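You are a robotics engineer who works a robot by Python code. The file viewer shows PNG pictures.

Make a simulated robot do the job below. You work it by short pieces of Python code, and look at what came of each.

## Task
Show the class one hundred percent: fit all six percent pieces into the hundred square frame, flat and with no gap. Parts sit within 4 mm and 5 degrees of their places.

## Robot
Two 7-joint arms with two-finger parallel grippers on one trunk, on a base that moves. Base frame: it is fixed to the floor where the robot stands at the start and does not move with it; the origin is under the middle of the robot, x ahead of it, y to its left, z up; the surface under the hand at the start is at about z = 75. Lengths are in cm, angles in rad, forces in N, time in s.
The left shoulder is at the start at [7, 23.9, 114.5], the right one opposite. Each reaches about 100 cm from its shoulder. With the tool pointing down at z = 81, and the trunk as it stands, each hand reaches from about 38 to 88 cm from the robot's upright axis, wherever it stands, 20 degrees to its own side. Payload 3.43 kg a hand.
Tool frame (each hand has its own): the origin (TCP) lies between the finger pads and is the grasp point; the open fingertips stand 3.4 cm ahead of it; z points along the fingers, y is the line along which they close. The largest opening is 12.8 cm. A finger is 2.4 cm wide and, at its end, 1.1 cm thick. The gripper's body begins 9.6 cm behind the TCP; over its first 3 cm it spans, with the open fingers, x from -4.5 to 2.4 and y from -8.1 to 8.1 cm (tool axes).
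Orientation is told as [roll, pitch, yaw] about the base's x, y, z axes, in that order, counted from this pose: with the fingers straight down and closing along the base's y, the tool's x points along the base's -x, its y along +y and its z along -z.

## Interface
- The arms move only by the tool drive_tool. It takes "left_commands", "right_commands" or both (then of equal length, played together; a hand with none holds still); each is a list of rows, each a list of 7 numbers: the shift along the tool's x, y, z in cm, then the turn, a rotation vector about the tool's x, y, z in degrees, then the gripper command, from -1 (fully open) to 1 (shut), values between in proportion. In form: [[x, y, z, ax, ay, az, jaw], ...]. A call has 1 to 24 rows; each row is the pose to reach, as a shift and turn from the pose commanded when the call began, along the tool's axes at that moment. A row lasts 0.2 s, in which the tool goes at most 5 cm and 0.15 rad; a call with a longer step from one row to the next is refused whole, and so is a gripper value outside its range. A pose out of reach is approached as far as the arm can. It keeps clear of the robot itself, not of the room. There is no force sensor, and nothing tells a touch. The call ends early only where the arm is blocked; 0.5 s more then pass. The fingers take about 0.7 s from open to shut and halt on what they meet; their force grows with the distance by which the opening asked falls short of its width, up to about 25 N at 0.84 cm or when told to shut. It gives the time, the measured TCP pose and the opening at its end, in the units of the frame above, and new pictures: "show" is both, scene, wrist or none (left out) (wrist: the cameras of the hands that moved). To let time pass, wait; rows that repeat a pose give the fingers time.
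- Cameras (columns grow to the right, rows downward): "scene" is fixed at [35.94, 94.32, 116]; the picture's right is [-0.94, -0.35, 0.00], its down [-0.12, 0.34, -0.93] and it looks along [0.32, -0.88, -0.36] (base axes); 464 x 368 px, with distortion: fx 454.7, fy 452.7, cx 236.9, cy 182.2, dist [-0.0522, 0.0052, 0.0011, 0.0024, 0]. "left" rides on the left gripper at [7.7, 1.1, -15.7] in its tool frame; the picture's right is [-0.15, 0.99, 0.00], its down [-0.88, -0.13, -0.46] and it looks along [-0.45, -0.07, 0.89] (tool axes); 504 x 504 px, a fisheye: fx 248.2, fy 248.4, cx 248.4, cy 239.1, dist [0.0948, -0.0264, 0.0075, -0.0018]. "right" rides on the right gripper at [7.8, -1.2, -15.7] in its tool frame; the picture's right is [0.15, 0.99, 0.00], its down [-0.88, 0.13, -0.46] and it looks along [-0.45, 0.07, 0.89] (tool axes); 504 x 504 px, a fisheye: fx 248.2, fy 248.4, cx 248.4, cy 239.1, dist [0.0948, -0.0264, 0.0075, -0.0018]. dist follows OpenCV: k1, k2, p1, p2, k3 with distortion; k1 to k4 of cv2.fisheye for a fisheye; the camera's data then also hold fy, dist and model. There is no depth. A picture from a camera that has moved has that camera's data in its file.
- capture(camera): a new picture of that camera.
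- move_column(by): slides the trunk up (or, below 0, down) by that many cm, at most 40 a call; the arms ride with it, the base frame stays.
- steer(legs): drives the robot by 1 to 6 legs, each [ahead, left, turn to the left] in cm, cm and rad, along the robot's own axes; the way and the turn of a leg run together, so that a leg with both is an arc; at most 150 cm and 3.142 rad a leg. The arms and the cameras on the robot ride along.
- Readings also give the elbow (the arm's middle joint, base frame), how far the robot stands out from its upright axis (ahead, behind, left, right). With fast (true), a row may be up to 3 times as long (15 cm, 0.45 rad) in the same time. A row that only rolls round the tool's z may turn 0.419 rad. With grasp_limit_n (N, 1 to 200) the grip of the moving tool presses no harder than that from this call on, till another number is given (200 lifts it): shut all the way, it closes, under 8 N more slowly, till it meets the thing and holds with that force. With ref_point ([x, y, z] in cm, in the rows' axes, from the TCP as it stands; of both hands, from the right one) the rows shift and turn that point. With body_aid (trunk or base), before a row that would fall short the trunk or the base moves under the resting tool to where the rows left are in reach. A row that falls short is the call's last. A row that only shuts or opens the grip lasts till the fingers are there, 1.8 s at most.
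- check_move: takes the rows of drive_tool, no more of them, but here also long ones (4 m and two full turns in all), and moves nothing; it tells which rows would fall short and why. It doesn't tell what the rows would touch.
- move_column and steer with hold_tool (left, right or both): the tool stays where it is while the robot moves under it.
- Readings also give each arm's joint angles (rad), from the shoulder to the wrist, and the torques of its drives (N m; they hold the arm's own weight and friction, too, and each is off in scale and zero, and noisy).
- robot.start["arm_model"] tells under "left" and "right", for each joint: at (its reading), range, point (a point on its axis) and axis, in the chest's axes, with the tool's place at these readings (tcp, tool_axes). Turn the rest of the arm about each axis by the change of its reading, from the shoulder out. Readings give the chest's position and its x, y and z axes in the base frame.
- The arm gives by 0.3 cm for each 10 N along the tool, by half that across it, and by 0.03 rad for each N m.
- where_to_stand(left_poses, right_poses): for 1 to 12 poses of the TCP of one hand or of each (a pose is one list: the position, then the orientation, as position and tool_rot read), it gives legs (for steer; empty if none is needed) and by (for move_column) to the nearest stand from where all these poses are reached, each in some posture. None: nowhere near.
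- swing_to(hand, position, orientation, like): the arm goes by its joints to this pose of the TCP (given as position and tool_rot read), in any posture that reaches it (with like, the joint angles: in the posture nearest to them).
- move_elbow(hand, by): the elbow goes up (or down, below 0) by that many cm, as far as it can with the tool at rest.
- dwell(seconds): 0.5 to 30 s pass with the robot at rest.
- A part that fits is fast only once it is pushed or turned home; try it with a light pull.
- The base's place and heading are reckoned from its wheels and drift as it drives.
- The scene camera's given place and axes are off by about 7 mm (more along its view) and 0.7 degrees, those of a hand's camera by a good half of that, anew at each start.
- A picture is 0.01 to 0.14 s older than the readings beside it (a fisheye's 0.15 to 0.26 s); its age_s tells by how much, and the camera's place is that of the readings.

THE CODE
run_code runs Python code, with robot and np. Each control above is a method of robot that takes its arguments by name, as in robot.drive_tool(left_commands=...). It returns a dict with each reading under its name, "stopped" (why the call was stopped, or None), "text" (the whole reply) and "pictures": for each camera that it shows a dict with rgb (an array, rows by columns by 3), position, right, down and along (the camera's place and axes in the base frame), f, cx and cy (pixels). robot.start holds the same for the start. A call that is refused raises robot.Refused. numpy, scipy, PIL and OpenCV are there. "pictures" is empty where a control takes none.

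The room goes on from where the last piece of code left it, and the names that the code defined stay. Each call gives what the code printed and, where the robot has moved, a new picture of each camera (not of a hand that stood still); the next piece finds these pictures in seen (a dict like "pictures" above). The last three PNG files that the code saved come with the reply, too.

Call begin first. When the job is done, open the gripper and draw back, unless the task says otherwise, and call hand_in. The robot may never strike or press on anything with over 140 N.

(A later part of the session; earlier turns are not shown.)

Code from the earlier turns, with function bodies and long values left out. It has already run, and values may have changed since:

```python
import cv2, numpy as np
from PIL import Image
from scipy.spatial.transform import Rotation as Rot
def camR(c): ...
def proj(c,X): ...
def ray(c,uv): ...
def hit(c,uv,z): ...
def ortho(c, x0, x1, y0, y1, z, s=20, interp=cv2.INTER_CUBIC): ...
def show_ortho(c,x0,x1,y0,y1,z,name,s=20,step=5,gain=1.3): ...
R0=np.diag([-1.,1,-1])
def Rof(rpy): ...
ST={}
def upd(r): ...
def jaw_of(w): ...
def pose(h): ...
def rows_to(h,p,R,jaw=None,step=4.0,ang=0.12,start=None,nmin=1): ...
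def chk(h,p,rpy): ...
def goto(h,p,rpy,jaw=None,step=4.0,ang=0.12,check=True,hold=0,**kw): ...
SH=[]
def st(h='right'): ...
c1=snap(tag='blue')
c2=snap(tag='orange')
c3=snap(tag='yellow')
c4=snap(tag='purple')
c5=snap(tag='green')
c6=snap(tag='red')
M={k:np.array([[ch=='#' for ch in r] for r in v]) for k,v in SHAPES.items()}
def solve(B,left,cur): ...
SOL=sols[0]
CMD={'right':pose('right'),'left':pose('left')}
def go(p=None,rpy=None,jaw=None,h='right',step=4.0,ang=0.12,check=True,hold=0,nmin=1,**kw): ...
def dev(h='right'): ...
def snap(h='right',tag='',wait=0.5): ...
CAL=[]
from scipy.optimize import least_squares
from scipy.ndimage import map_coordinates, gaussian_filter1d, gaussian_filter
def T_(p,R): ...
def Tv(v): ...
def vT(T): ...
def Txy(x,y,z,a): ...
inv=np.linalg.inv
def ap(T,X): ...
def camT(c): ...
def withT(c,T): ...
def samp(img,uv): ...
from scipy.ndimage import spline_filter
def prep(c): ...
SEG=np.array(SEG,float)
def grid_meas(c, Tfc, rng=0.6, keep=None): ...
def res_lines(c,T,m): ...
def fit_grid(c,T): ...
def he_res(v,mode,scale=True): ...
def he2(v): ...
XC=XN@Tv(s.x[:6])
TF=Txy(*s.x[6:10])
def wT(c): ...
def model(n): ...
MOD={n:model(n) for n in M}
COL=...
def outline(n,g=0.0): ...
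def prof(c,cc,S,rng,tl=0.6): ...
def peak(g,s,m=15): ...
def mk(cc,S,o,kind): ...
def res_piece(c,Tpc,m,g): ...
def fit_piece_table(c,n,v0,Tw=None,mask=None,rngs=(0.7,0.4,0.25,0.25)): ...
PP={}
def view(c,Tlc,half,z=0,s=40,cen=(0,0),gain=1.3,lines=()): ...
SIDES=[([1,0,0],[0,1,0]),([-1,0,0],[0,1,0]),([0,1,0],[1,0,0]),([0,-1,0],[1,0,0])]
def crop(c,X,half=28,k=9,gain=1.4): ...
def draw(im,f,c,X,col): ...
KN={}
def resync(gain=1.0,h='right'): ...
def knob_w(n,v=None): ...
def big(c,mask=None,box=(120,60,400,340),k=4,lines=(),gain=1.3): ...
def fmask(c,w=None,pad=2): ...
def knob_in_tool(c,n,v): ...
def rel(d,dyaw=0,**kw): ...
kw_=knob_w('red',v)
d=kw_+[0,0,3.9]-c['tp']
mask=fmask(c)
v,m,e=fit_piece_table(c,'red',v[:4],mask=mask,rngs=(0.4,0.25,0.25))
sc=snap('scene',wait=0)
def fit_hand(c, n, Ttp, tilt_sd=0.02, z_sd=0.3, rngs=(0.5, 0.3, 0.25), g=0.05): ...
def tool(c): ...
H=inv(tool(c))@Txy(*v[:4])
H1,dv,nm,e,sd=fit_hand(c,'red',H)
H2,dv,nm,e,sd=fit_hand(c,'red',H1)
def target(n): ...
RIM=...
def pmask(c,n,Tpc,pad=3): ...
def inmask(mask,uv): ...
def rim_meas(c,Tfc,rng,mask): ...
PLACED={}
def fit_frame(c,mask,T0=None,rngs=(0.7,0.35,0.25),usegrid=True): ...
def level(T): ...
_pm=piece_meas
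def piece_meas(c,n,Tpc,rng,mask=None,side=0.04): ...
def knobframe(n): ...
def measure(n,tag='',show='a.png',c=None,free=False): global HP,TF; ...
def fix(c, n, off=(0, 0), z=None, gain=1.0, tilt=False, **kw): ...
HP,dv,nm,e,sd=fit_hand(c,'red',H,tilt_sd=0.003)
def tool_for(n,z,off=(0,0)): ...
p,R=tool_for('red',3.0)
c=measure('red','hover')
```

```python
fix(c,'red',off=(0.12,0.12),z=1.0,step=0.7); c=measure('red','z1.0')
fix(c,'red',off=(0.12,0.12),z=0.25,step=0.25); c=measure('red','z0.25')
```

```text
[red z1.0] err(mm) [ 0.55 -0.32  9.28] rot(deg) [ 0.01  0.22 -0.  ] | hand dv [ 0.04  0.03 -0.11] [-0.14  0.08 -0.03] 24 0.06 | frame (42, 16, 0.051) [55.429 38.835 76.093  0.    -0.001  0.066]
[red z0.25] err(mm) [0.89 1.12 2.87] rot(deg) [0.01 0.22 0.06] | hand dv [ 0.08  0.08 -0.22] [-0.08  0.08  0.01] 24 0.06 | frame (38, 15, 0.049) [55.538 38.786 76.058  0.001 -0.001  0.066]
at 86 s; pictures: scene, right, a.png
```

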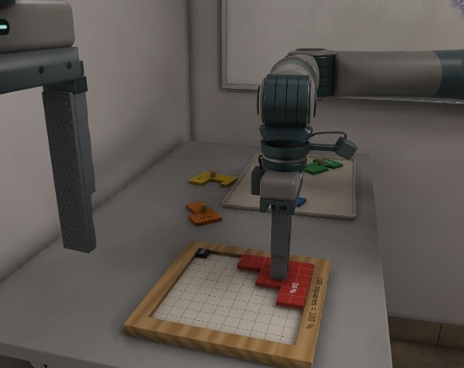

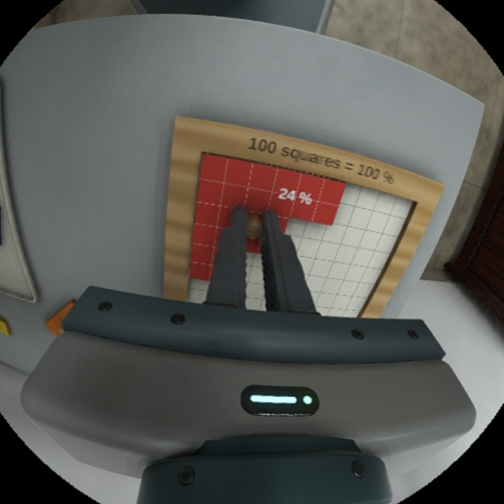

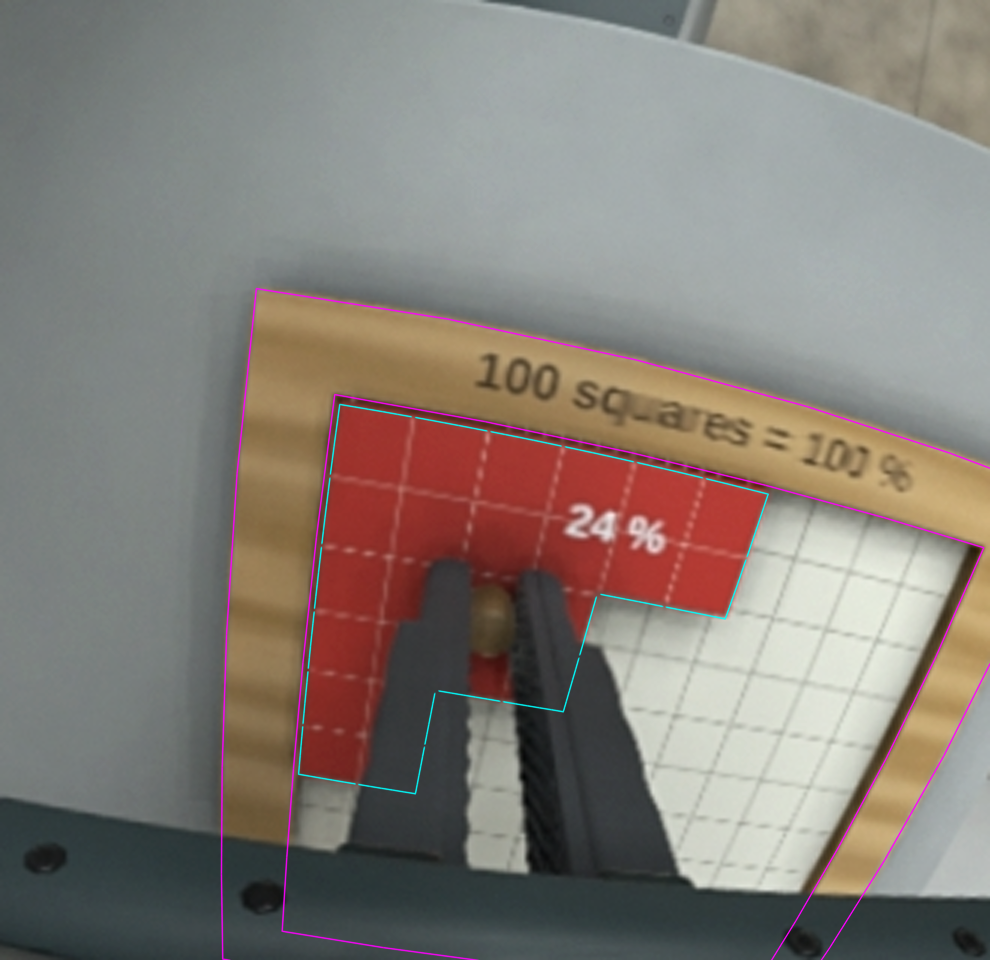

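```python
fix(c,'red',off=(-0.04,-0.04),z=0.1,step=0.1); c=measure('red','corner'); print(dev())
```

```text
[red corner] err(mm) [ 0.04 -0.04  0.86] rot(deg) [ 0.06  0.08 -0.02] | hand dv [ 0.12  0.13 -0.32] [-0.06  0.04  0.  ] 24 0.05 | frame (38, 15, 0.054) [55.501 38.827 76.042  0.001 -0.001  0.067]
(array([-0.15, -0.06,  0.07]), array([0.0031, 0.0001, 0.0005]))
at 87 s; pictures: scene, a.png
```

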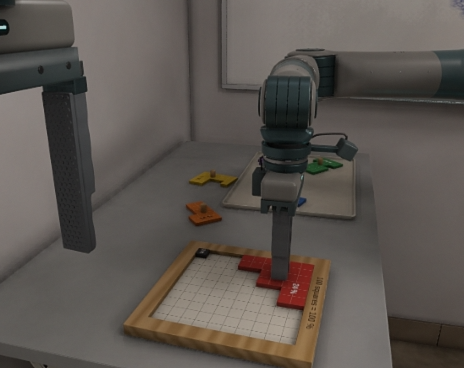

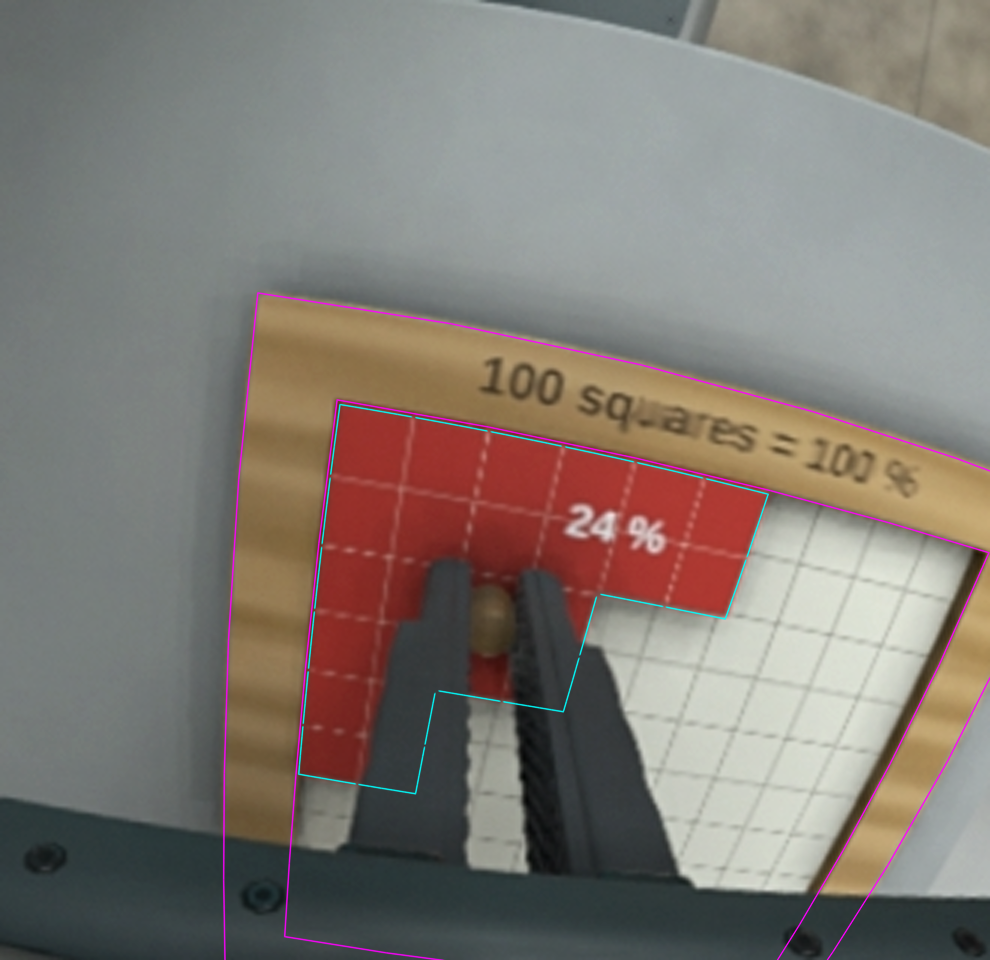

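```python
fix(c,'red',off=(-0.07,-0.07),z=0.05,step=0.1); c=measure('red','corner2'); print(dev())
fix(c,'red',off=c['err'][:2],z=-0.02,step=0.1); c=measure('red','down'); print(dev())
go(jaw=jaw_of(3.0),hold=2); st()
rel([0,0,4],step=1.0)
def survey(names,p=(60,38,86),yaw=0.0,w=9.0,show='a.png',move=True):
    global TF
    if move: go(p,[0,0,yaw],jaw=jaw_of(w),step=3)
    c=snap(tag='survey'); mask=fmask(c)
    for n in names: PLACED.setdefault(n,target(n))
    F,info,sdf=fit_frame(c,mask); print('frame',info,np.round(vT(F),3)); TF=level(F); Tfc=inv(F)@wT(c); c['Tfc']=Tfc; out={}
    for n in names:
        tg=target(n); v=np.r_[tg[:3,3],SOL[n][0]*np.pi/2]; v0=v.copy()
        for rng in(0.4,0.25,0.25):
            m=piece_meas(c,n,inv(Txy(*v))@Tfc,rng,mask)
            s=least_squares(lambda v:np.r_[res_piece(c,inv(Txy(*v))@Tfc,m,0.05),0.15*(v[2]-0.6)/0.02],v,loss='cauchy',f_scale=0.25); v=s.x
        s=least_squares(lambda u:res_piece(c,inv(Txy(*v)@Tv(u))@Tfc,m,0.05),np.zeros(6),loss='cauchy',f_scale=0.25)
        print(f'  {n:7s} off(mm)',np.round((v-v0)[:2]*10,2),'yaw',round(np.degrees(v[3]-v0[3]),2),'n',len(m),int(m[:,10].sum()),'| free fit dz(mm)',round((v[2]-0.6+s.x[2])*10,2),'tilt',np.round(np.degrees(s.x[3:5]),2))
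        PLACED[n]=Txy(v[0],v[1],0.6,v[3]); out[n]=v-v0
    if show: Image.fromarray(view(c,Tfc,13.5,z=0.6,s=40,gain=1.15)).save(show)
    return c,out
go([58,37,86],[0,0,0],step=3)
c,o=survey(['red'],p=(58,37,85))
```

```text
[red corner2] err(mm) [-0.03 -0.58  1.27] rot(deg) [ 0.03 -0.12 -0.06] | hand dv [ 0.13  0.11 -0.3 ] [-0.12  0.02 -0.06] 24 0.06 | frame (39, 15, 0.05) [55.447 38.749 76.038  0.     0.     0.065]
(array([-0.16, -0.1 ,  0.14]), array([ 0.0033, -0.0019, -0.0017]))
[red down] err(mm) [ 0.08 -0.58  0.46] rot(deg) [-0.13  0.06 -0.04] | hand dv [ 0.15  0.07 -0.28] [-0.26  0.05 -0.12] 24 0.05 | frame (40, 15, 0.048) [55.568 38.786 75.98  -0.    -0.001  0.064]
(array([-0.03, -0.05,  0.15]), array([ 0.0022, -0.001 , -0.0018]))
right [50.5, 33.22, 80.47] [0.003, -0.001, 0.119] w 3.02 q [1.536, -0.073, -1.567, 1.71, -1.607, 1.578, -1.482] elb [54.04, -0.49, 103.89] chest [5.04, 17.42, 105.28]
frame (98, 37, 0.068) [55.6   38.88  75.951  0.002 -0.001  0.066]
  red     off(mm) [-0.69 -0.79] yaw 0.08 n 49 20 | free fit dz(mm) 0.53 tilt [0.16 0.07]
at 95 s; pictures: scene, right, a.png
```

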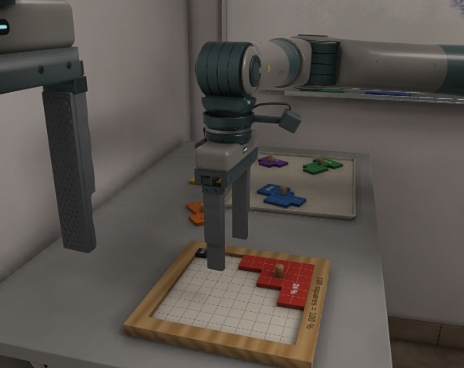

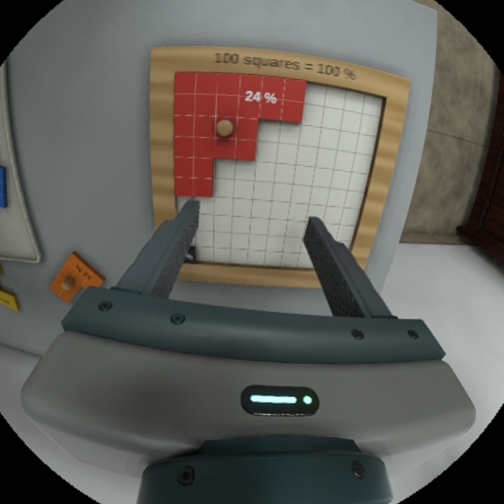

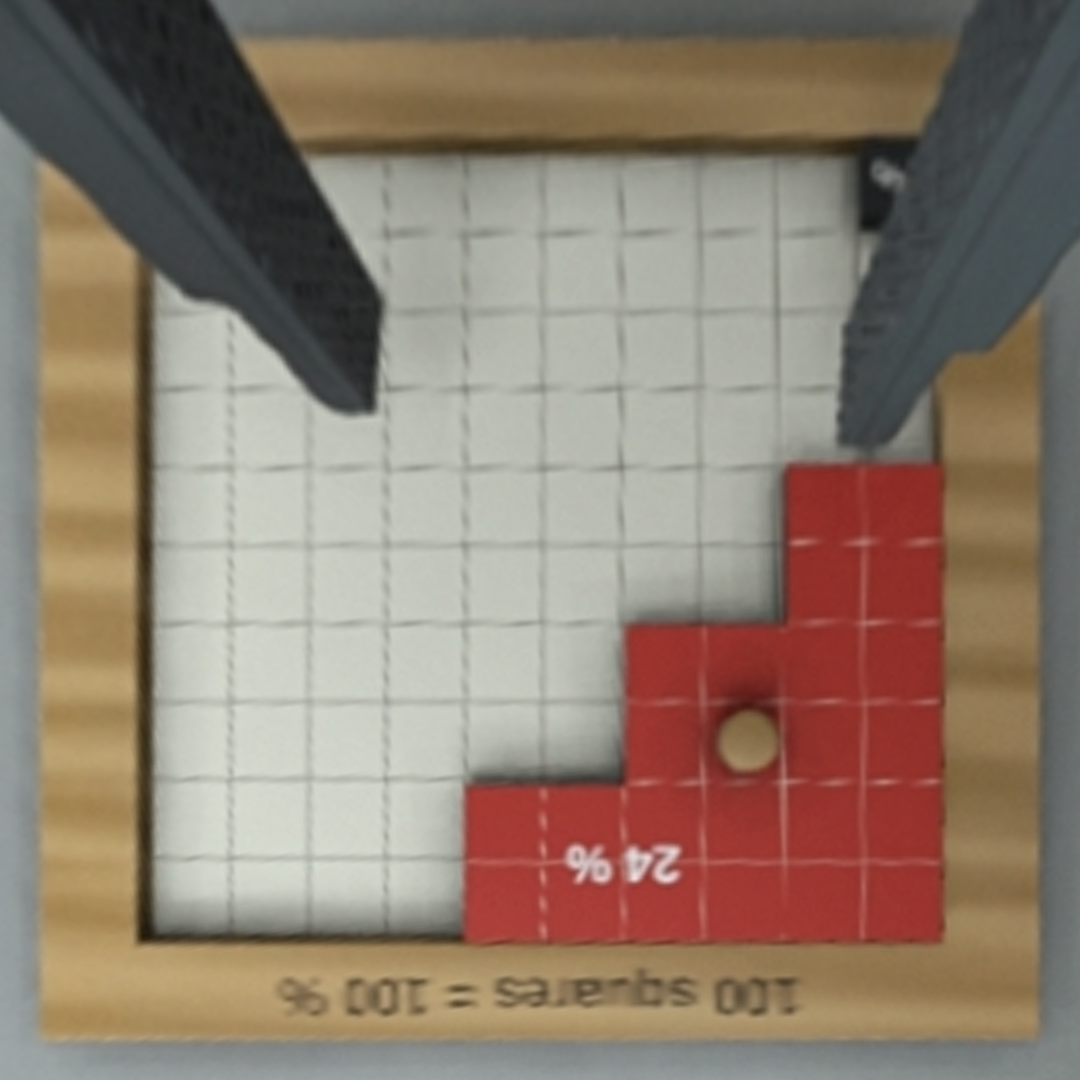

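```python
cd=[x for x in SH if x['tag']=='red down'][-1]; cs=c
sq=lambda a:[[[a*i,a*j],[a*j,-a*i]] for i,j in((1,1),(1,-1),(-1,-1),(-1,1))]
ims=[]
for cc,T in((cd,inv(cd['F'])@wT(cd)),(cs,cs['Tfc'])):
    print(T[:3,3])
    ims.append(view(cc,T,8.5,z=0.65,s=45,cen=(-4.5,-4.5),gain=1.15,lines=[(sq(12.475),(0,255,255)),([[[x,-3],[x,-2.5]] for x in(-10,-8,-6,-4,-2,0,2)]+[[[x,-9.5],[x,-9]] for x in(-10,-8,-6,-4,-2,0,2)]+[[[-7,y],[-6.5,y]] for y in(-10,-8,-6,-4,-2,0,2)],(0,255,255))]))
Image.fromarray(np.hstack(ims)).save('a.png')
for cc,T in((cd,inv(cd['F'])@wT(cd)),(cs,cs['Tfc'])):
    Tp=Txy(-4,-4,0.65,0); m=piece_meas(cc,'red',inv(Tp)@T,0.3,fmask(cc))
    X=hit(withT(cc,inv(Tp)@T),m[:,3:5],0); d=((X-m[:,:3])*m[:,7:10]).sum(1)
    for ax in(0,1):
        for kind in(0,1):
            for val in np.unique(m[:,ax]):
                k=(np.abs(m[:,7+ax])>0.5)&(m[:,10]==kind)&(m[:,ax]==val)
                if k.any(): print('xy'[ax],'edge' if kind else 'line',val-4,m[k,7+ax][0],np.round((d*m[:,7+ax])[k]*10,2))
    print()
```

```text
[-13.1951  -7.1307  20.2633]
[-5.8875 -3.046  24.7847]
x line -8.0 -1.0 [0.05 0.11 0.16 0.11]
x line -6.0 -1.0 [0.07]
x line -4.0 -1.0 [0.12]
x edge -6.0 1.0 [-1.19 -1.11]
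y line -8.0 -1.0 [-0.49 -0.48]
y line -6.0 -1.0 [-0.52]
y line -4.0 -1.0 [-0.49]
y line -2.0 -1.0 [-0.59]
y line 0.0 -1.0 [-0.57 -0.5 ]
y edge -10.0 -1.0 [-0.16 -0.16 -0.2  -0.06 -0.04 -0.2 ]
y edge 2.0 1.0 [-1.18 -1.15]

x line -8.0 -1.0 [-0.48 -0.47 -0.41 -0.51]
x line -6.0 -1.0 [-0.68 -0.59 -0.52]
x line -4.0 -1.0 [-0.64 -0.48 -0.56]
x line -2.0 -1.0 [-0.63 -0.69]
x line 0.0 -1.0 [-0.67 -0.68]
x edge -10.0 -1.0 [-0.34 -0.32 -0.26 -0.24 -0.18 -0.19]
x edge -6.0 1.0 [-1.46 -1.32]
x edge -2.0 1.0 [-1.33 -1.25]
y line -8.0 -1.0 [-0.57 -0.84 -0.42 -0.89 -0.48 -0.76]
y line -6.0 -1.0 [-0.47 -0.89 -1.11]
y line -4.0 -1.0 [-0.89 -0.78 -0.67]
y line -2.0 -1.0 [-0.9]
y line 0.0 -1.0 [-0.9  -0.82]
y edge -10.0 -1.0 [-0.27 -0.34 -0.38 -0.27 -0.26 -0.29]
y edge -2.0 1.0 [-1.43 -1.38]
y edge 2.0 1.0 [-1.32 -1.21]
at 95 s; pictures: a.png
```

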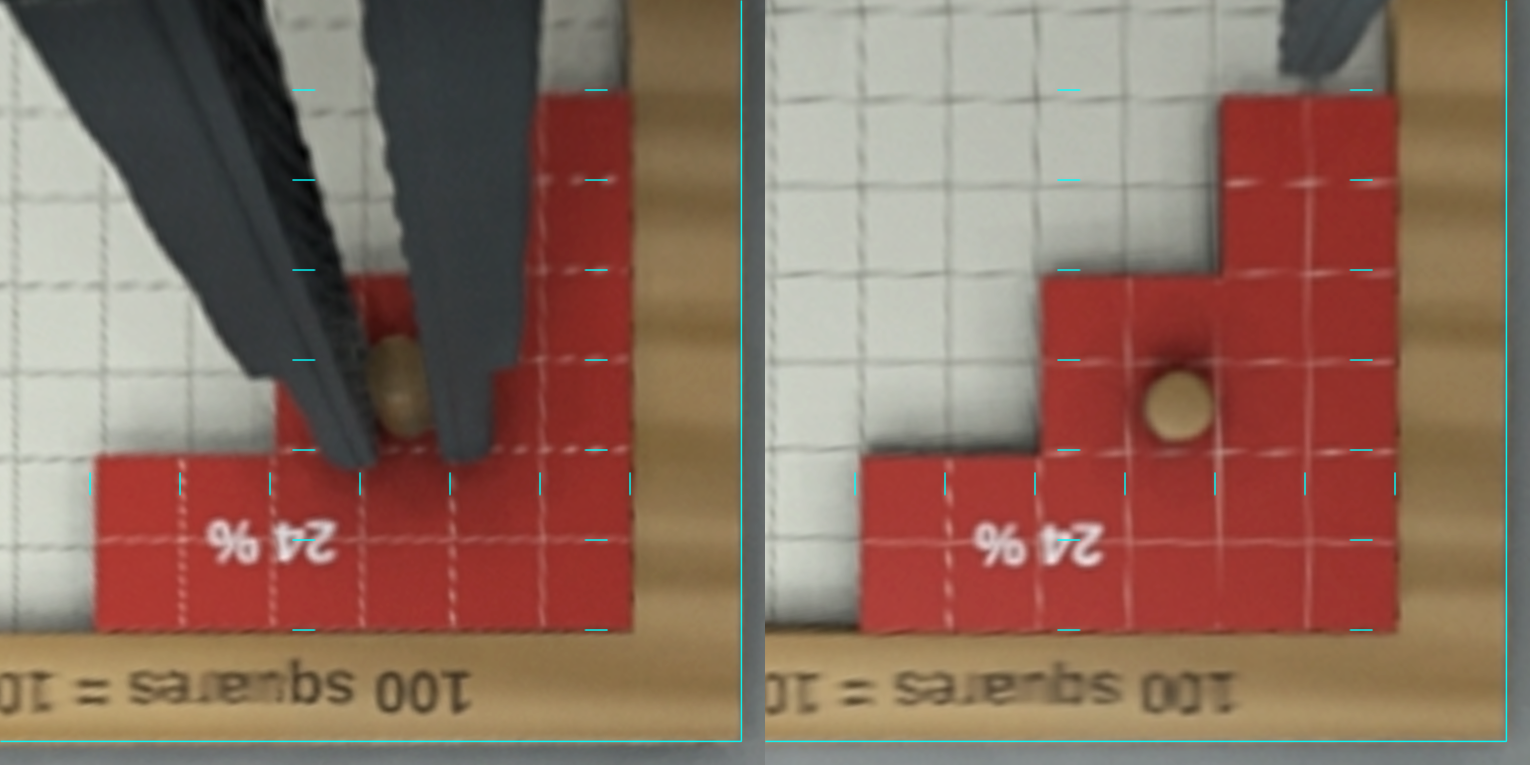

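```python
def lin(c):
    if 'L' not in c: c['L']=[spline_filter((c['rgb'][...,i]/255.)**2.2) for i in range(3)]
    return c
allv=[(c1,'blue'),(c2,'orange'),(c3,'yellow'),(c4,'purple'),(c5,'green'),(c6,'red'),(c4,'red'),(c6,'yellow'),(c6,'purple'),(c5,'purple'),(c5,'blue')]+[(x,'red') for x in SH if x['tag'] in('red hover','red down') and 'F' not in x]
for cc,n in allv:
    v,m,e=fit_piece_table(cc,n,PP[n],mask=fmask(cc)); L=m[m[:,10]==0]
    s=least_squares(lambda v:res_piece(cc,inv(Txy(*v))@wT(cc),L,0),v[:4],loss='cauchy',f_scale=0.25)
    T=inv(Txy(*s.x))@wT(cc); X=hit(withT(cc,T),m[:,3:5],0); d=((X-m[:,:3])*m[:,7:10]).sum(1)*10
    print(n,cc['tag'],'z',s.x[2].round(2),'lines rms',np.std(d[m[:,10]==0]).round(2),len(L))
    for nn in([1,0],[-1,0],[0,1],[0,-1]):
        k=(m[:,10]==1)&(m[:,7:9]@nn>0.5)
        if k.any():
            u=proj(withT(cc,T),np.array([m[k,:3].mean(0),m[k,:3].mean(0)+0.1*np.r_[nn,0]])); du=u[1]-u[0]
            print('    ',nn,'img dir',np.round(du/np.linalg.norm(du),1),'tan',np.round(np.mean((m[k,:3]-T[:3,3])@np.r_[nn,0])/T[2,3],2),'d',np.round(np.median(d[k]),2),k.sum())
Image.fromarray(cv2.resize(cd['rgb'][145:235,265:355],None,fx=12,fy=12,interpolation=cv2.INTER_NEAREST)).save('a.png')
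```

```text
blue blue z 75.87 lines rms 0.17 22
     [1, 0] img dir [-0.3  0.9] tan 0.31 d -0.49 5
     [-1, 0] img dir [ 0.4 -0.9] tan 0.06 d -0.41 3
     [0, 1] img dir [0.9 0.4] tan 0.18 d -0.35 6
     [0, -1] img dir [-0.9 -0.3] tan 0.07 d -0.65 6
orange orange z 75.44 lines rms 0.39 14
     [1, 0] img dir [-0.7  0.7] tan 0.27 d -0.28 3
     [-1, 0] img dir [ 0.8 -0.6] tan 0.03 d -0.25 3
     [0, 1] img dir [0.7 0.7] tan 0.17 d -0.53 5
     [0, -1] img dir [-0.7 -0.7] tan 0.02 d -0.35 5
yellow yellow z 75.47 lines rms 0.5 17
     [1, 0] img dir [-0.3  1. ] tan 0.35 d -0.32 5
     [-1, 0] img dir [ 0.3 -1. ] tan -0.03 d -0.1 3
     [0, 1] img dir [1.  0.3] tan 0.17 d -0.31 5
     [0, -1] img dir [-1.  -0.2] tan 0.05 d -0.46 5
purple purple z 75.77 lines rms 0.04 7
     [1, 0] img dir [-0.1  1. ] tan 0.36 d -0.76 3
     [0, 1] img dir [1.  0.1] tan 0.05 d -0.52 4
     [0, -1] img dir [-1.  -0.1] tan 0.15 d -0.57 4
green green z 75.88 lines rms 0.11 18
     [1, 0] img dir [-0.3  1. ] tan 0.28 d -0.45 6
     [-1, 0] img dir [ 0.3 -0.9] tan -0.04 d -0.31 5
     [0, 1] img dir [0.9 0.3] tan 0.24 d -0.51 3
     [0, -1] img dir [-1.  -0.3] tan 0.15 d -0.39 5
red red z 75.28 lines rms 0.19 30
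     [1, 0] img dir [-0.3  1. ] tan 0.49 d -0.78 6
     [0, 1] img dir [1.  0.2] tan 0.23 d -0.66 6
     [0, -1] img dir [-1.  -0.2] tan 0.07 d -0.03 6
red purple z 75.4 lines rms 0.2 24
     [1, 0] img dir [-0.6  0.8] tan 0.65 d -1.34 2
     [0, 1] img dir [0.9 0.3] tan 0.63 d -0.61 3
yellow red z 75.31 lines rms 0.65 16
     [1, 0] img dir [0.1 1. ] tan 0.21 d -0.23 5
     [-1, 0] img dir [-0.3 -1. ] tan 0.11 d -0.26 3
     [0, 1] img dir [ 1.  -0.2] tan 0.68 d -0.47 4
purple red z 75.71 lines rms 0.01 7
     [1, 0] img dir [0.1 1. ] tan -0.0 d -0.44 2
     [-1, 0] img dir [-0.1 -1. ] tan 0.29 d -0.39 3
     [0, -1] img dir [-1.   0.2] tan 0.33 d -0.67 4
purple green z 75.95 lines rms 0.11 7
     [1, 0] img dir [-0.2  1. ] tan 0.79 d -1.37 2
     [0, 1] img dir [1.  0.1] tan 0.35 d -1.01 4
blue green z 76.01 lines rms 0.2 23
     [1, 0] img dir [-0.2  1. ] tan 0.3 d -0.59 5
     [-1, 0] img dir [ 0.1 -1. ] tan 0.07 d -0.5 3
     [0, 1] img dir [1.  0.1] tan 1.1 d -0.75 6
red red hover z 75.39 lines rms 0.04 17
     [1, 0] img dir [-0.3  1. ] tan 0.39 d -0.84 2
     [0, 1] img dir [1.  0.2] tan 0.39 d -0.42 2
     [0, -1] img dir [-1.  -0.2] tan 0.14 d -0.11 3
red red down z 75.45 lines rms 0.04 14
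     [1, 0] img dir [-0.3  1. ] tan 0.46 d -0.97 2
     [0, 1] img dir [1.  0.2] tan 0.32 d -0.56 3
     [0, -1] img dir [-1.  -0.2] tan 0.15 d -0.13 2
at 95 s; pictures: a.png
```

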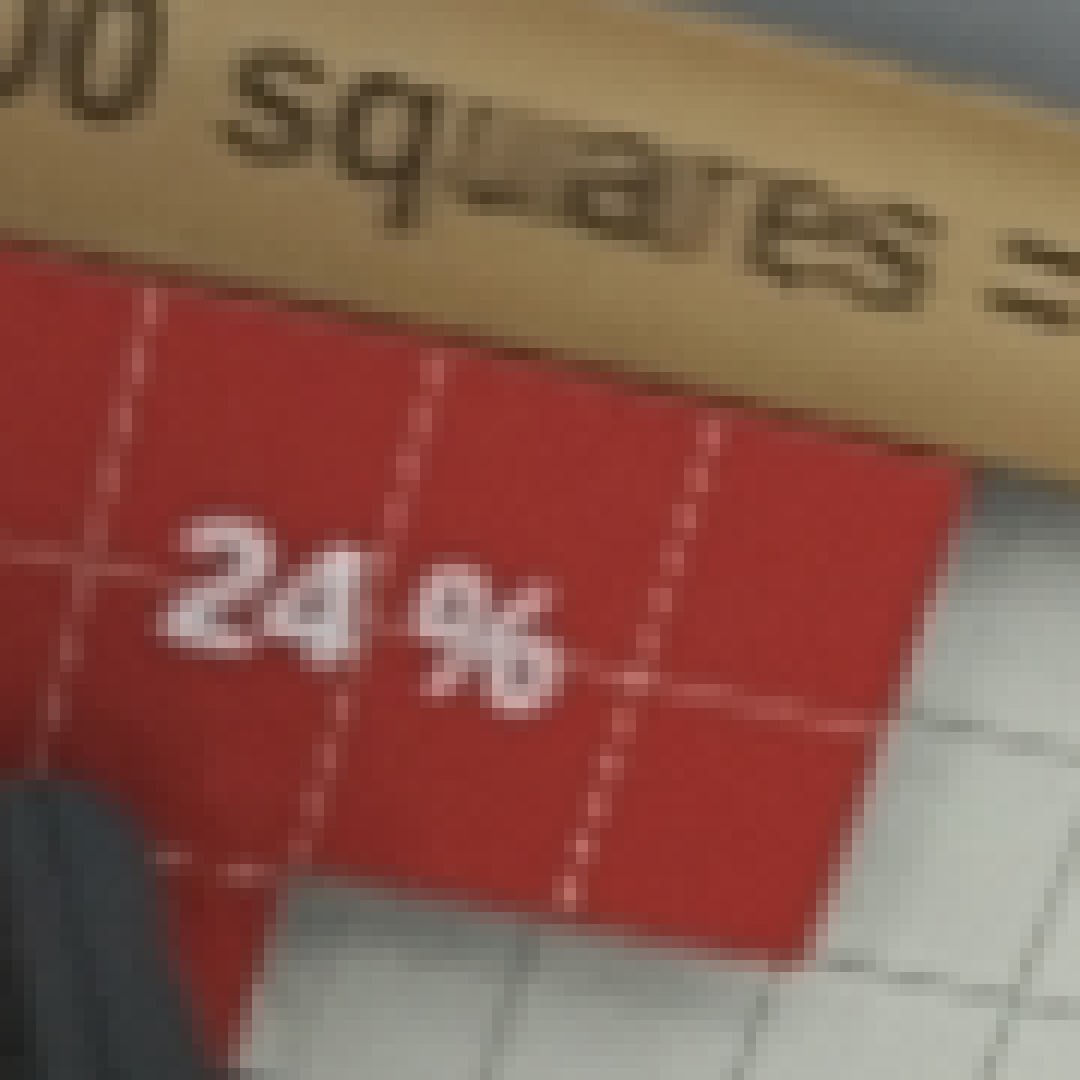

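```python
A=[]
for cc in CAL:
    pos=[]
    for ch in range(3):
        d=dict(cc); d['gray']=cc['lin'][ch]; m=grid_meas(d,cc['Tfc'],0.25); pos.append({tuple(r[:3]):r for r in m})
    for k in pos[1]:
        if k in pos[0] and k in pos[2]:
            g=pos[1][k]; A.append(np.r_[g[3:7],(pos[0][k][3:5]-g[3:5])@g[5:7],(pos[2][k][3:5]-g[3:5])@g[5:7]])
A=np.array(A); D=np.c_[A[:,2:4],((A[:,:2]-[248,239])*A[:,2:4]).sum(1)/100]
for j in(4,5): print(np.linalg.lstsq(D,A[:,j],rcond=None)[0])
# raw profiles across edges in the in-hand picture
T=inv(cd['F'])@wT(cd)
for name,S in(('x=-6 edge',[[-6,1,.65],[1,0,0],[0,1,0]]),('y=2 edge',[[-7,2,.65],[0,1,0],[1,0,0]]),('x=-10',[[-10,-7,.65],[-1,0,0],[0,1,0]]),('y=-10',[[-7,-10,.65],[0,-1,0],[1,0,0]])):
    for cc,TT in((cd,T),(cs,cs['Tfc'])):
        s,I,uv=prof(cc,withT(cc,TT),np.array([S],float),0.05); pr=I[0].mean(1)[::2]*255
        print(name,cc['tag']); print(np.round(np.vstack([s[::2]*100,pr.T])).astype(int))
```

```text
[0.0002 0.0008 0.0005]
[ 0.0008  0.0001 -0.0001]
x=-6 edge red down
[[-35 -31 -27 -23 -19 -15 -11  -7  -3   1   5   9  13  17  21  25  29  33]
 [146 144 140 136 133 133 134 137 139 141 140 139 138 137 138 139 140 141]
 [ 48  49  50  54  61  73  87 103 117 128 134 137 138 139 140 141 142 143]
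 [ 42  43  44  48  55  67  81  96 110 120 126 129 130 131 131 133 134 135]]
x=-6 edge survey
[[-35 -31 -27 -23 -19 -15 -11  -7  -3   1   5   9  13  17  21  25  29  33]
 [142 139 134 125 115 105  96  87  79  74  75  81  90  98 105 111 117 123]
 [ 52  53  53  53  54  56  60  62  64  66  71  80  90 100 107 113 119 125]
 [ 46  47  48  48  49  52  55  57  58  61  66  74  84  93 100 106 112 118]]
y=2 edge red down
[[-35 -31 -27 -23 -19 -15 -11  -7  -3   1   5   9  13  17  21  25  29  33]
 [147 143 140 137 138 142 150 158 164 165 163 161 161 163 164 165 165 165]
 [ 49  49  51  56  67  83 104 125 142 153 158 160 163 165 167 168 168 169]
 [ 43  43  44  50  60  77  97 118 135 145 149 152 154 156 158 159 159 160]]
y=2 edge survey
[[-35 -31 -27 -23 -19 -15 -11  -7  -3   1   5   9  13  17  21  25  29  33]
 [142 139 135 131 131 134 139 145 149 150 149 147 147 150 152 155 156 157]
 [ 51  51  53  58  68  82 100 118 132 141 145 147 149 152 155 158 159 160]
 [ 46  47  48  53  62  77  94 112 125 134 138 140 142 145 148 149 151 152]]
x=-10 red down
[[-35 -31 -27 -23 -19 -15 -11  -7  -3   1   5   9  13  17  21  25  29  33]
 [136 136 135 135 134 133 130 123 113 105 102 107 117 124 126 125 124 124]
 [ 45  45  45  45  46  48  50  50  49  52  59  73  89  99 102 101 101 100]
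 [ 40  40  40  40  40  42  43  42  39  37  40  50  61  68  69  67  66  65]]
x=-10 survey
[[-35 -31 -27 -23 -19 -15 -11  -7  -3   1   5   9  13  17  21  25  29  33]
 [141 141 141 141 140 139 136 132 125 118 115 119 124 128 130 130 130 129]
 [ 49  49  49  49  50  51  52  54  55  57  63  75  88  97 103 105 106 106]
 [ 43  43  44  44  44  45  45  45  44  42  45  53  62  68  71  72  72  71]]
y=-10 red down
[[-35 -31 -27 -23 -19 -15 -11  -7  -3   1   5   9  13  17  21  25  29  33]
 [129 129 129 128 128 126 123 118 110 103 101 106 114 119 119 119 118 119]
 [ 41  41  41  41  41  42  43  44  45  48  56  69  84  93  96  97  97  97]
 [ 36  36  36  36  36  36  37  36  35  34  38  48  58  64  66  65  64  64]]
y=-10 survey
[[-35 -31 -27 -23 -19 -15 -11  -7  -3   1   5   9  13  17  21  25  29  33]
 [131 131 130 130 129 127 125 121 116 113 112 113 117 120 122 121 120 120]
 [ 43  43  43  43  44  44  45  47  49  54  62  72  82  91  96  98  98  99]
 [ 38  38  38  38  38  38  38  38  38  39  43  50  57  63  67  67  67  67]]
at 95 s; pictures: none, as the robot has not moved
```

```python
TH=0.63
def target(n):
    k,r,c=SOL[n]; h,w=np.rot90(M[n],k).shape
    return Txy(10-2*(r+h/2),10-2*(c+w/2),TH,k*np.pi/2)
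def fit_table(c,n,v0,zsd=0.1,rngs=(0.7,0.4,0.25,0.25)):
    v=np.array(v0[:4],float); Tw=wT(c); mask=fmask(c); z0=v[2]
    for rng in rngs:
        m=piece_meas(c,n,inv(Txy(*v))@Tw,rng,mask)
        s=least_squares(lambda v:np.r_[res_piece(c,inv(Txy(*v))@Tw,m,0.05),0.15*(v[2]-z0)/zsd],v,loss='cauchy',f_scale=0.25); v=s.x
    return v,m,np.median(np.abs(s.fun))
def approach(n,yaw,ztop):
    global H
    PP[n][2]=ztop; k=knob_w(n); p=CMD['right'][0]
    go([p[0],p[1],max(p[2],86)],jaw=jaw_of(4.0),step=2)
    go([k[0],k[1],86],[0,0,yaw],step=3.5); resync(0.5)
    go([k[0],k[1],ztop+6.8],[0,0,yaw],step=1.5); c=snap(tag=n+' above'); resync(0.3)
    v,m,e=fit_table(c,n,PP[n]); print('above',v,len(m),round(e,3),knob_in_tool(c,n,v),dev()); st()
    assert len(m)>=8 and e<0.2 and abs(v[2]-ztop)<0.35
    rel(knob_w(n,v)+[0,0,3.9]-c['tp'],step=0.8); c=snap(tag=n+' around')
    v,m,e=fit_table(c,n,v,rngs=(0.4,0.25,0.25)); print('around',v,len(m),round(e,3),knob_in_tool(c,n,v),dev()); PP[n]=v
    H=inv(tool(c))@Txy(*v)
    Image.fromarray(big(c,None,box=(150,100,370,320),lines=[(inv(H)@XC,outline(n,0.05),(0,255,255))])).save('a.png')
    return c
def grab(n,c):
    global HP
    d=knob_w(n)+[0,0,3.9]-c['tp']
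    if np.linalg.norm(d)>0.08: rel(d)
    H0=H.copy(); kk=ap(H0,[*KN[n],0]); H0[:3,3]+=np.array([0,0,3.9])-kk
    go(jaw=1.0,hold=3,grasp_limit_n=18); print('width',ST['right_width'])
    assert 1.0<ST['right_width']<1.6
    rel([0,0,5],step=1.0); c=snap(tag=n+' lift'); st()
    Hf,dv,nm,e,sd=fit_hand(c,n,H0,tilt_sd=0.03); print('free',dv,nm,e,sd)
    HP,dv,nm,e,sd=fit_hand(c,n,H0,tilt_sd=0.003,z_sd=0.1); print('held',dv,nm,e,sd)
    Image.fromarray(big(c,None,box=(150,100,370,320),lines=[(inv(HP)@XC,outline(n,0.05),(0,255,255))])).save('a.png')
    return c
c=approach('yellow',0.25,75.55)
```

```text
above [78.7864 -6.9908 75.6337 -0.1289] 17 0.041 [0.1949 0.2982 6.9163] (array([ 0.13, -0.17,  0.14]), array([ 0.0029, -0.0029,  0.0021]))
right [79.7, -8.76, 82.55] [0.003, -0.005, 0.253] w 3.94 q [1.555, 0.531, -1.508, 1.161, -1.604, 1.607, -2.768] elb [50.3, -25.93, 105.13] chest [4.94, 17.19, 105.3]
around [78.7771 -6.7697 75.5423 -0.1252] 13 0.118 [-0.0984 -0.0809  3.868 ] (array([-0.  ,  0.09,  0.02]), array([ 0.0029, -0.0029,  0.0021]))
at 103 s; pictures: scene, right, a.png
```

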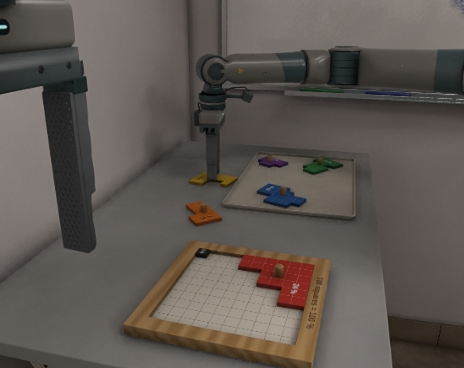

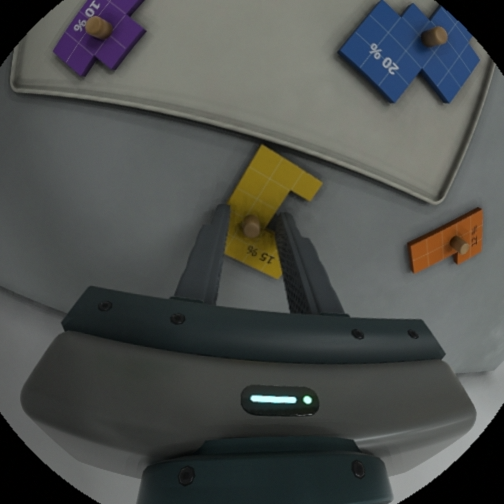

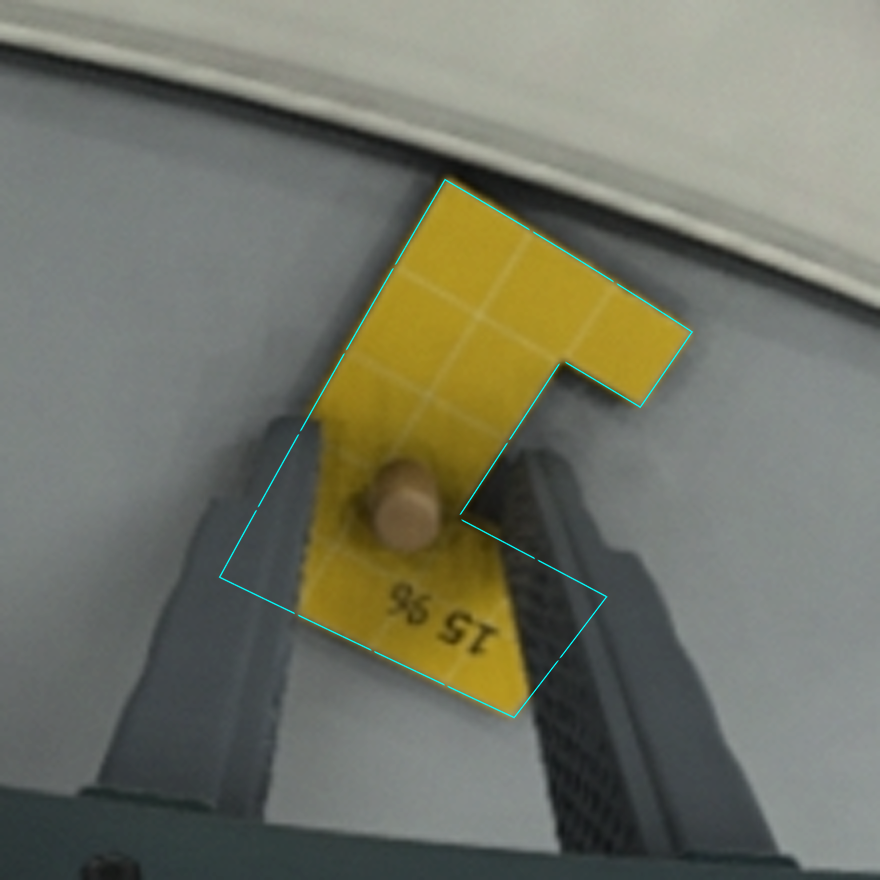

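```python
c=grab('yellow',c)
p,R=tool_for('yellow',3.0); print(p,Rot.from_matrix(R@R0).as_euler('xyz'))
```

```text
width 1.28
right [79.52, -8.36, 84.51] [0.001, 0.001, 0.25] w 1.28 q [1.597, 0.525, -1.527, 1.164, -1.573, 1.628, -2.759] elb [50.07, -26.03, 106.46] chest [5.05, 17.22, 105.14]
free [-0.01    0.0741 -0.1487 -0.015   0.0307 -0.001 ] 9 0.028804501445834407 [0.0233 0.0375 0.1161 0.0171 0.0224 0.0054]
held [ 0.0028  0.0711 -0.0764 -0.0003  0.0002 -0.0046] 9 0.059613791870099464 [0.0193 0.0293 0.0681 0.003  0.003  0.0064]
[49.271  45.9704 83.557 ] [ 0.0032 -0.0053 -2.693 ]
at 108 s; pictures: scene, right, a.png
```

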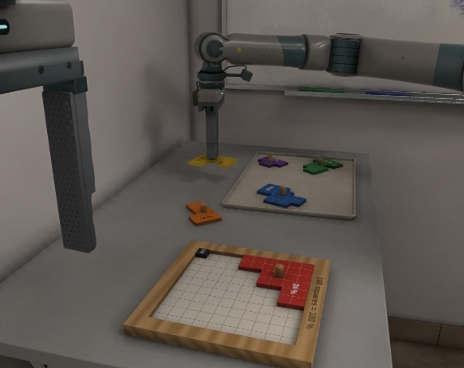

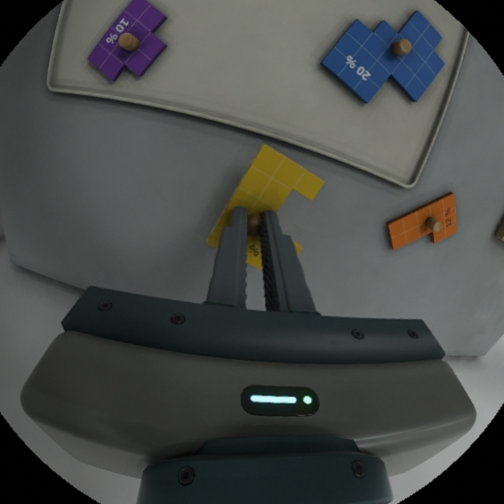

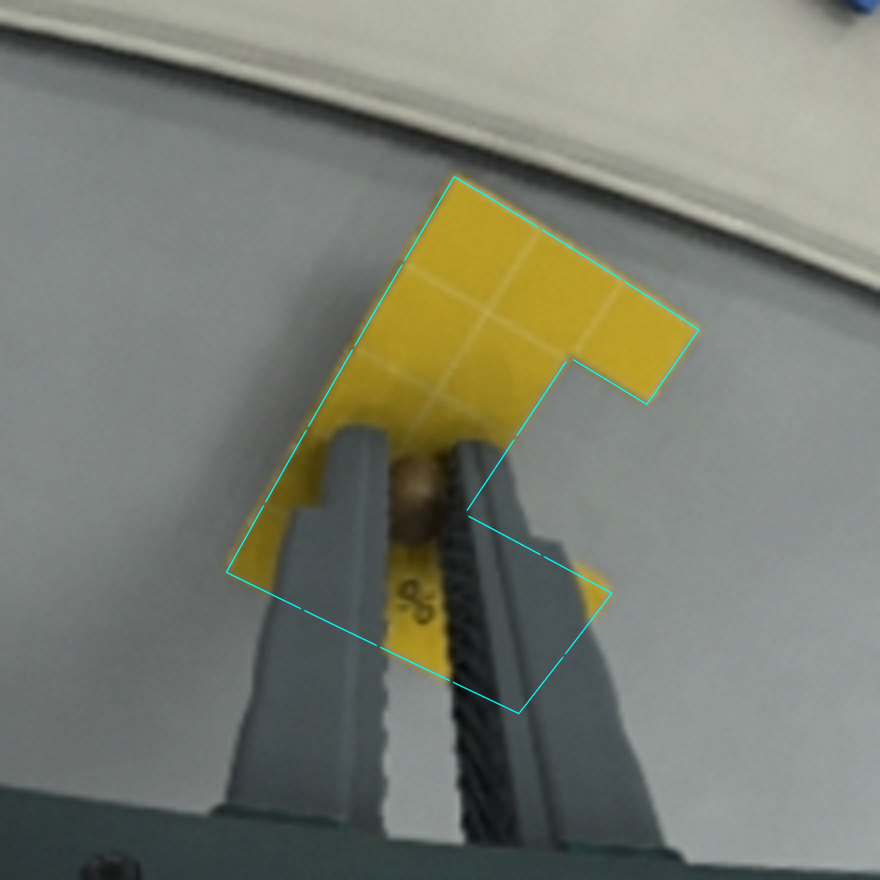

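```python
def sub(S,offs): return np.array([[s[0]+o*s[2],s[1],s[2]] for s in S for o in offs])
MOD2={n:(sub(MOD[n][0],(-0.55,0,0.55)),sub(MOD[n][1],(-0.45,0.45))) for n in M}
def prof2(c,cc,S,half,tl,c0=0):
    s=np.arange(-half,half+1e-6,0.02)+c0; t=np.linspace(-tl,tl,5)
    X=S[:,0][:,None,None]+S[:,1][:,None,None]*s[None,:,None,None]+S[:,2][:,None,None]*t[None,None,:,None]
    uv=proj(cc,X); prep(c)
    return s,np.stack([samp(c['lin'][i],uv) for i in range(3)],-1),uv
def meas2(c,n,Tpc,mask,lines=True):
    cc=withT(c,Tpc); E,L=MOD2[n]; out=[]; w=np.array(COL[n]); pc=Tpc[:3,3]
    s,I,uv=prof2(c,cc,L,0.34,0.3); ch=I@w; ref=np.percentile(ch.mean((1,2)),75)
    for k in range(len(L) if lines else 0):
        if inmask(mask,uv[k][4:-4]) or ch[k].min()<0.45*ref: continue
        lum=I[k].mean((1,2)); 
        if np.ptp(I[k].mean(2),axis=1).max()>0.16: continue
        g=-gaussian_filter1d(lum,3,order=2,mode='nearest')*9
        o,a=peak(g,s,9)
        if o is not None and a>0.003: out.append(np.r_[mk(cc,L[k],o,0),0,0])
    s,I,uv=prof2(c,cc,E,0.3,0.2,c0=-0.04); ch=I@w
    for k in range(len(E)):
        v=pc-E[k,0]; t=v@E[k,1]/v[2]
        if inmask(mask,uv[k][2:-2]) or t>0.3: continue
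        p=ch[k].mean(1); o,a=peak(-gaussian_filter1d(p,3,order=1,mode='nearest'),s,5)
        if o is not None and ch[k][:3].min()>0.5*ref and ch[k][-2:].max()<0.45*p[:3].mean():
            di=int(np.argmax(np.array([[1,0],[-1,0],[0,1],[0,-1]])@E[k,1,:2]))
            out.append(np.r_[mk(cc,E[k],o,1),t,di])
    return np.array(out).reshape(-1,13)
def res2(c,Tpc,m,al,g=0.04):
    t=m[:,11]; sh=np.where(t>0,al[m[:,12].astype(int)]*TH*t,0.05*t)-g
    X=m[:,:3]+(sh*m[:,10])[:,None]*m[:,7:10]
    return ((proj(withT(c,Tpc),X)-m[:,3:5])*m[:,5:7]).sum(1)
_fh=fit_hand
def fit_hand(c,n,Ttp,tilt_sd=0.003,z_sd=0.1,rngs=None,lines=True):
    mask=fmask(c,pad=1); K=knobframe(n); v=np.r_[np.zeros(6),[0.5]*4]; Tf=lambda v:Ttp@K@Tv(v)@inv(K)
    if rngs is None:
        try:
            v[:6]=_fh(c,n,Ttp,tilt_sd,z_sd)[1]
        except Exception as ex: print('coarse fit failed',ex)
    for it in range(3):
        m=meas2(c,n,inv(Tf(v))@XC,mask,lines)
        s=least_squares(lambda v:np.r_[res2(c,inv(Tf(v))@XC,m,v[6:]),0.3*v[2]/z_sd,0.3*v[3:5]/tilt_sd,0.3*(v[6:]-.5)/.25],v,loss='soft_l1',f_scale=0.25); v=s.x
    sd=np.sqrt(np.diag(inv(s.jac.T@s.jac)))*0.2; c['hm']=m; c['hr']=s.fun[:len(m)]
    return Tf(v),v[:6],len(m),np.median(np.abs(s.fun[:len(m)])),sd[:6]
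H0=H.copy(); H0[:3,3]+=np.array([0,0,3.9])-ap(H0,[*KN['yellow'],0])
for lines in(False,True):
    Hn,dv,nm,e,sd=fit_hand(c,'yellow',H0,lines=lines); print(dv,nm,e,sd)
HP=Hn
im=big(c,fmask(c,pad=1),box=(180,130,340,290),k=6,lines=[(inv(HP)@XC,outline('yellow',0.05),(0,255,255))])
for r_ in c['hm']: cv2.circle(im,tuple(np.round((r_[3:5]-[180,130]+.5)*6-.5).astype(int)),2,(255,0,0),-1)
Image.fromarray(im).save('a.png')
for lines in(False,True): print(fit_hand(cd,'red',cd['Hn'],lines=lines)[1:])
```

```text
[-0.0246  0.0556 -0.091  -0.0001  0.0001 -0.0098] 31 0.06579212254843396 [0.0086 0.015  0.051  0.002  0.002  0.0016]
[-0.014   0.0485 -0.0373 -0.0008  0.0001 -0.0084] 45 0.06857281189988522 [0.0074 0.0112 0.0364 0.0021 0.002  0.0014]
(array([-0.0567,  0.0017,  0.0301, -0.0011, -0.0008,  0.0016]), 45, np.float64(0.06873661829527873), array([0.0099, 0.0046, 0.0149, 0.002 , 0.0018, 0.0009]))
(array([-0.0187,  0.0045,  0.0162, -0.0019,  0.0016,  0.0014]), 78, np.float64(0.07943253399584774), array([0.0076, 0.0035, 0.0123, 0.002 , 0.0019, 0.0008]))
at 108 s; pictures: a.png
```

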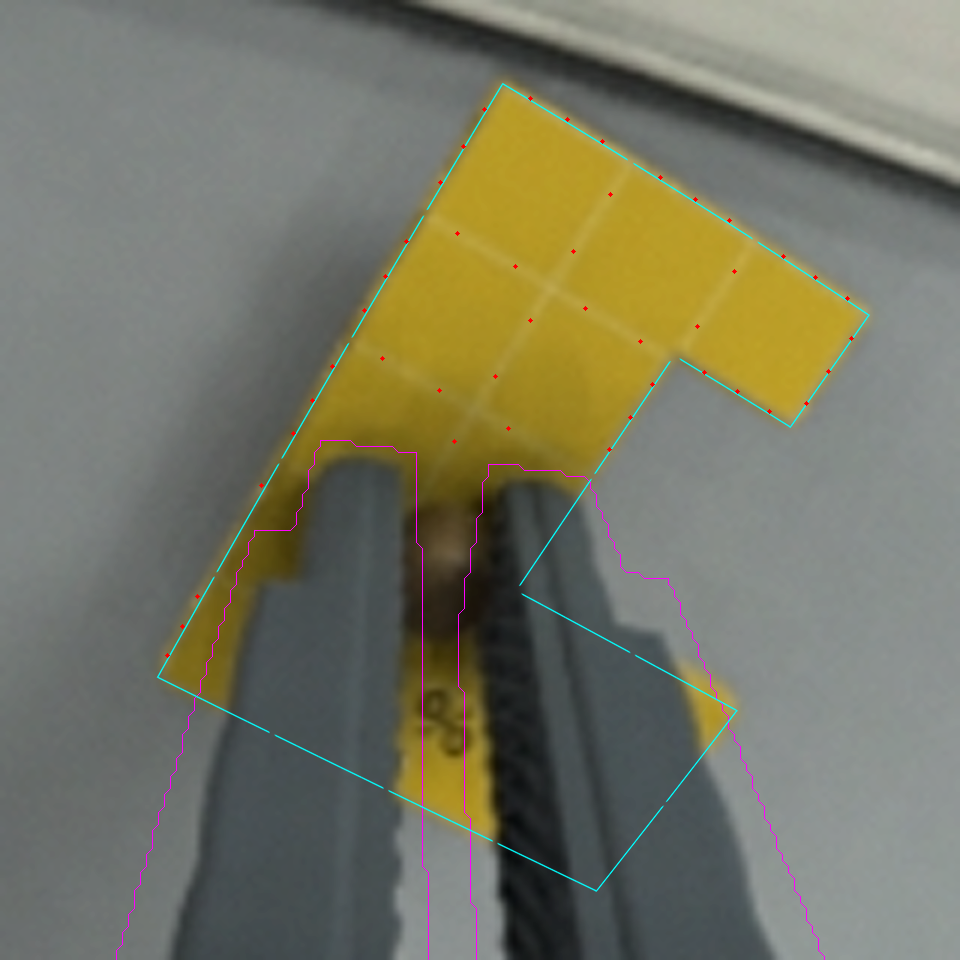

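```python
def measure(n,tag='',show='a.png',c=None,adopt=False,tilt_sd=0.003):
    global HP,TF
    c=snap(tag=n+' '+tag) if c is None else c
    Hn,dv,nm,e,sd=fit_hand(c,n,HP,tilt_sd=tilt_sd,z_sd=0.05 if tilt_sd<0.01 else 0.2)
    mask=fmask(c)|pmask(c,n,inv(Hn)@XC)
    F,info,sdf=fit_frame(c,mask); TF=level(F); tg=target(n)
    Tfp=inv(F)@tool(c)@Hn
    err=Tfp[:3,3]-tg[:3,3]; rv=Rot.from_matrix(Tfp[:3,:3]@tg[:3,:3].T).as_rotvec()
    e0=(inv(F)@tool(c)@HP)[:3,3]-tg[:3,3]
    print(f'[{n} {tag}] err(mm)',np.round(err*10,2),'rot(deg)',np.round(np.degrees(rv),2),'(rigid',np.round(e0*10,2),') | slip',np.round(dv[:3]*10,2),np.round(np.degrees(dv[3:]),2),nm,round(e,2),'| frame',info,np.round(vT(F),3),'| dev',dev()[0])
    c['F']=F; c['Hn']=Hn; c['Tfp']=Tfp; c['err']=err; c['rv']=rv
    if adopt: HP=Hn
    if show:
        Tfc=inv(F)@wT(c); cen=tg[:2,3]
        o=ap(Tfp,outline(n,0.05).reshape(-1,3))[:,:2].reshape(-1,2,2)
        Image.fromarray(view(c,Tfc,9,z=Tfp[2,3] if err[2]<0.3 else TH,s=55,cen=cen,gain=1.15,lines=[(sq(12.475),(255,0,255))]+([] if err[2]<0.3 else [(o,(0,255,255))]))).save(show)
    return c
def carry(n,mid,yawmid):
    p,R=tool_for(n,3.0); q=CMD['right'][0]
    go([q[0],q[1],87],step=2)
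    go([mid[0],mid[1],87],[0,0,yawmid],step=3,ang=0.12)
    go([p[0],p[1],87],R,step=3,ang=0.12); resync(0.5)
    go(p,R,step=1.5); st()
    return measure(n,'hover',adopt=True)
c=carry('yellow',(64,18),-1.2)
```

```text
right [49.09, 45.89, 83.53] [0.002, -0.005, -2.686] w 1.28 q [1.669, -0.38, -1.609, 1.33, -1.466, 1.52, 1.246] elb [50.1, 12.09, 108.73] chest [4.94, 17.41, 105.1]
[yellow hover] err(mm) [-0.64  0.82 28.85] rot(deg) [ 0.26 -0.07  0.31] (rigid [-0.55  0.94 29.23] ) | slip [ 0.12  0.14 -0.38] [-0.02  0.01  0.08] 45 0.08 | frame (83, 36, 0.076) [55.48  38.738 76.025 -0.002  0.001  0.065] | dev [-0.18 -0.05 -0.01]
at 117 s; pictures: scene, right, a.png
```

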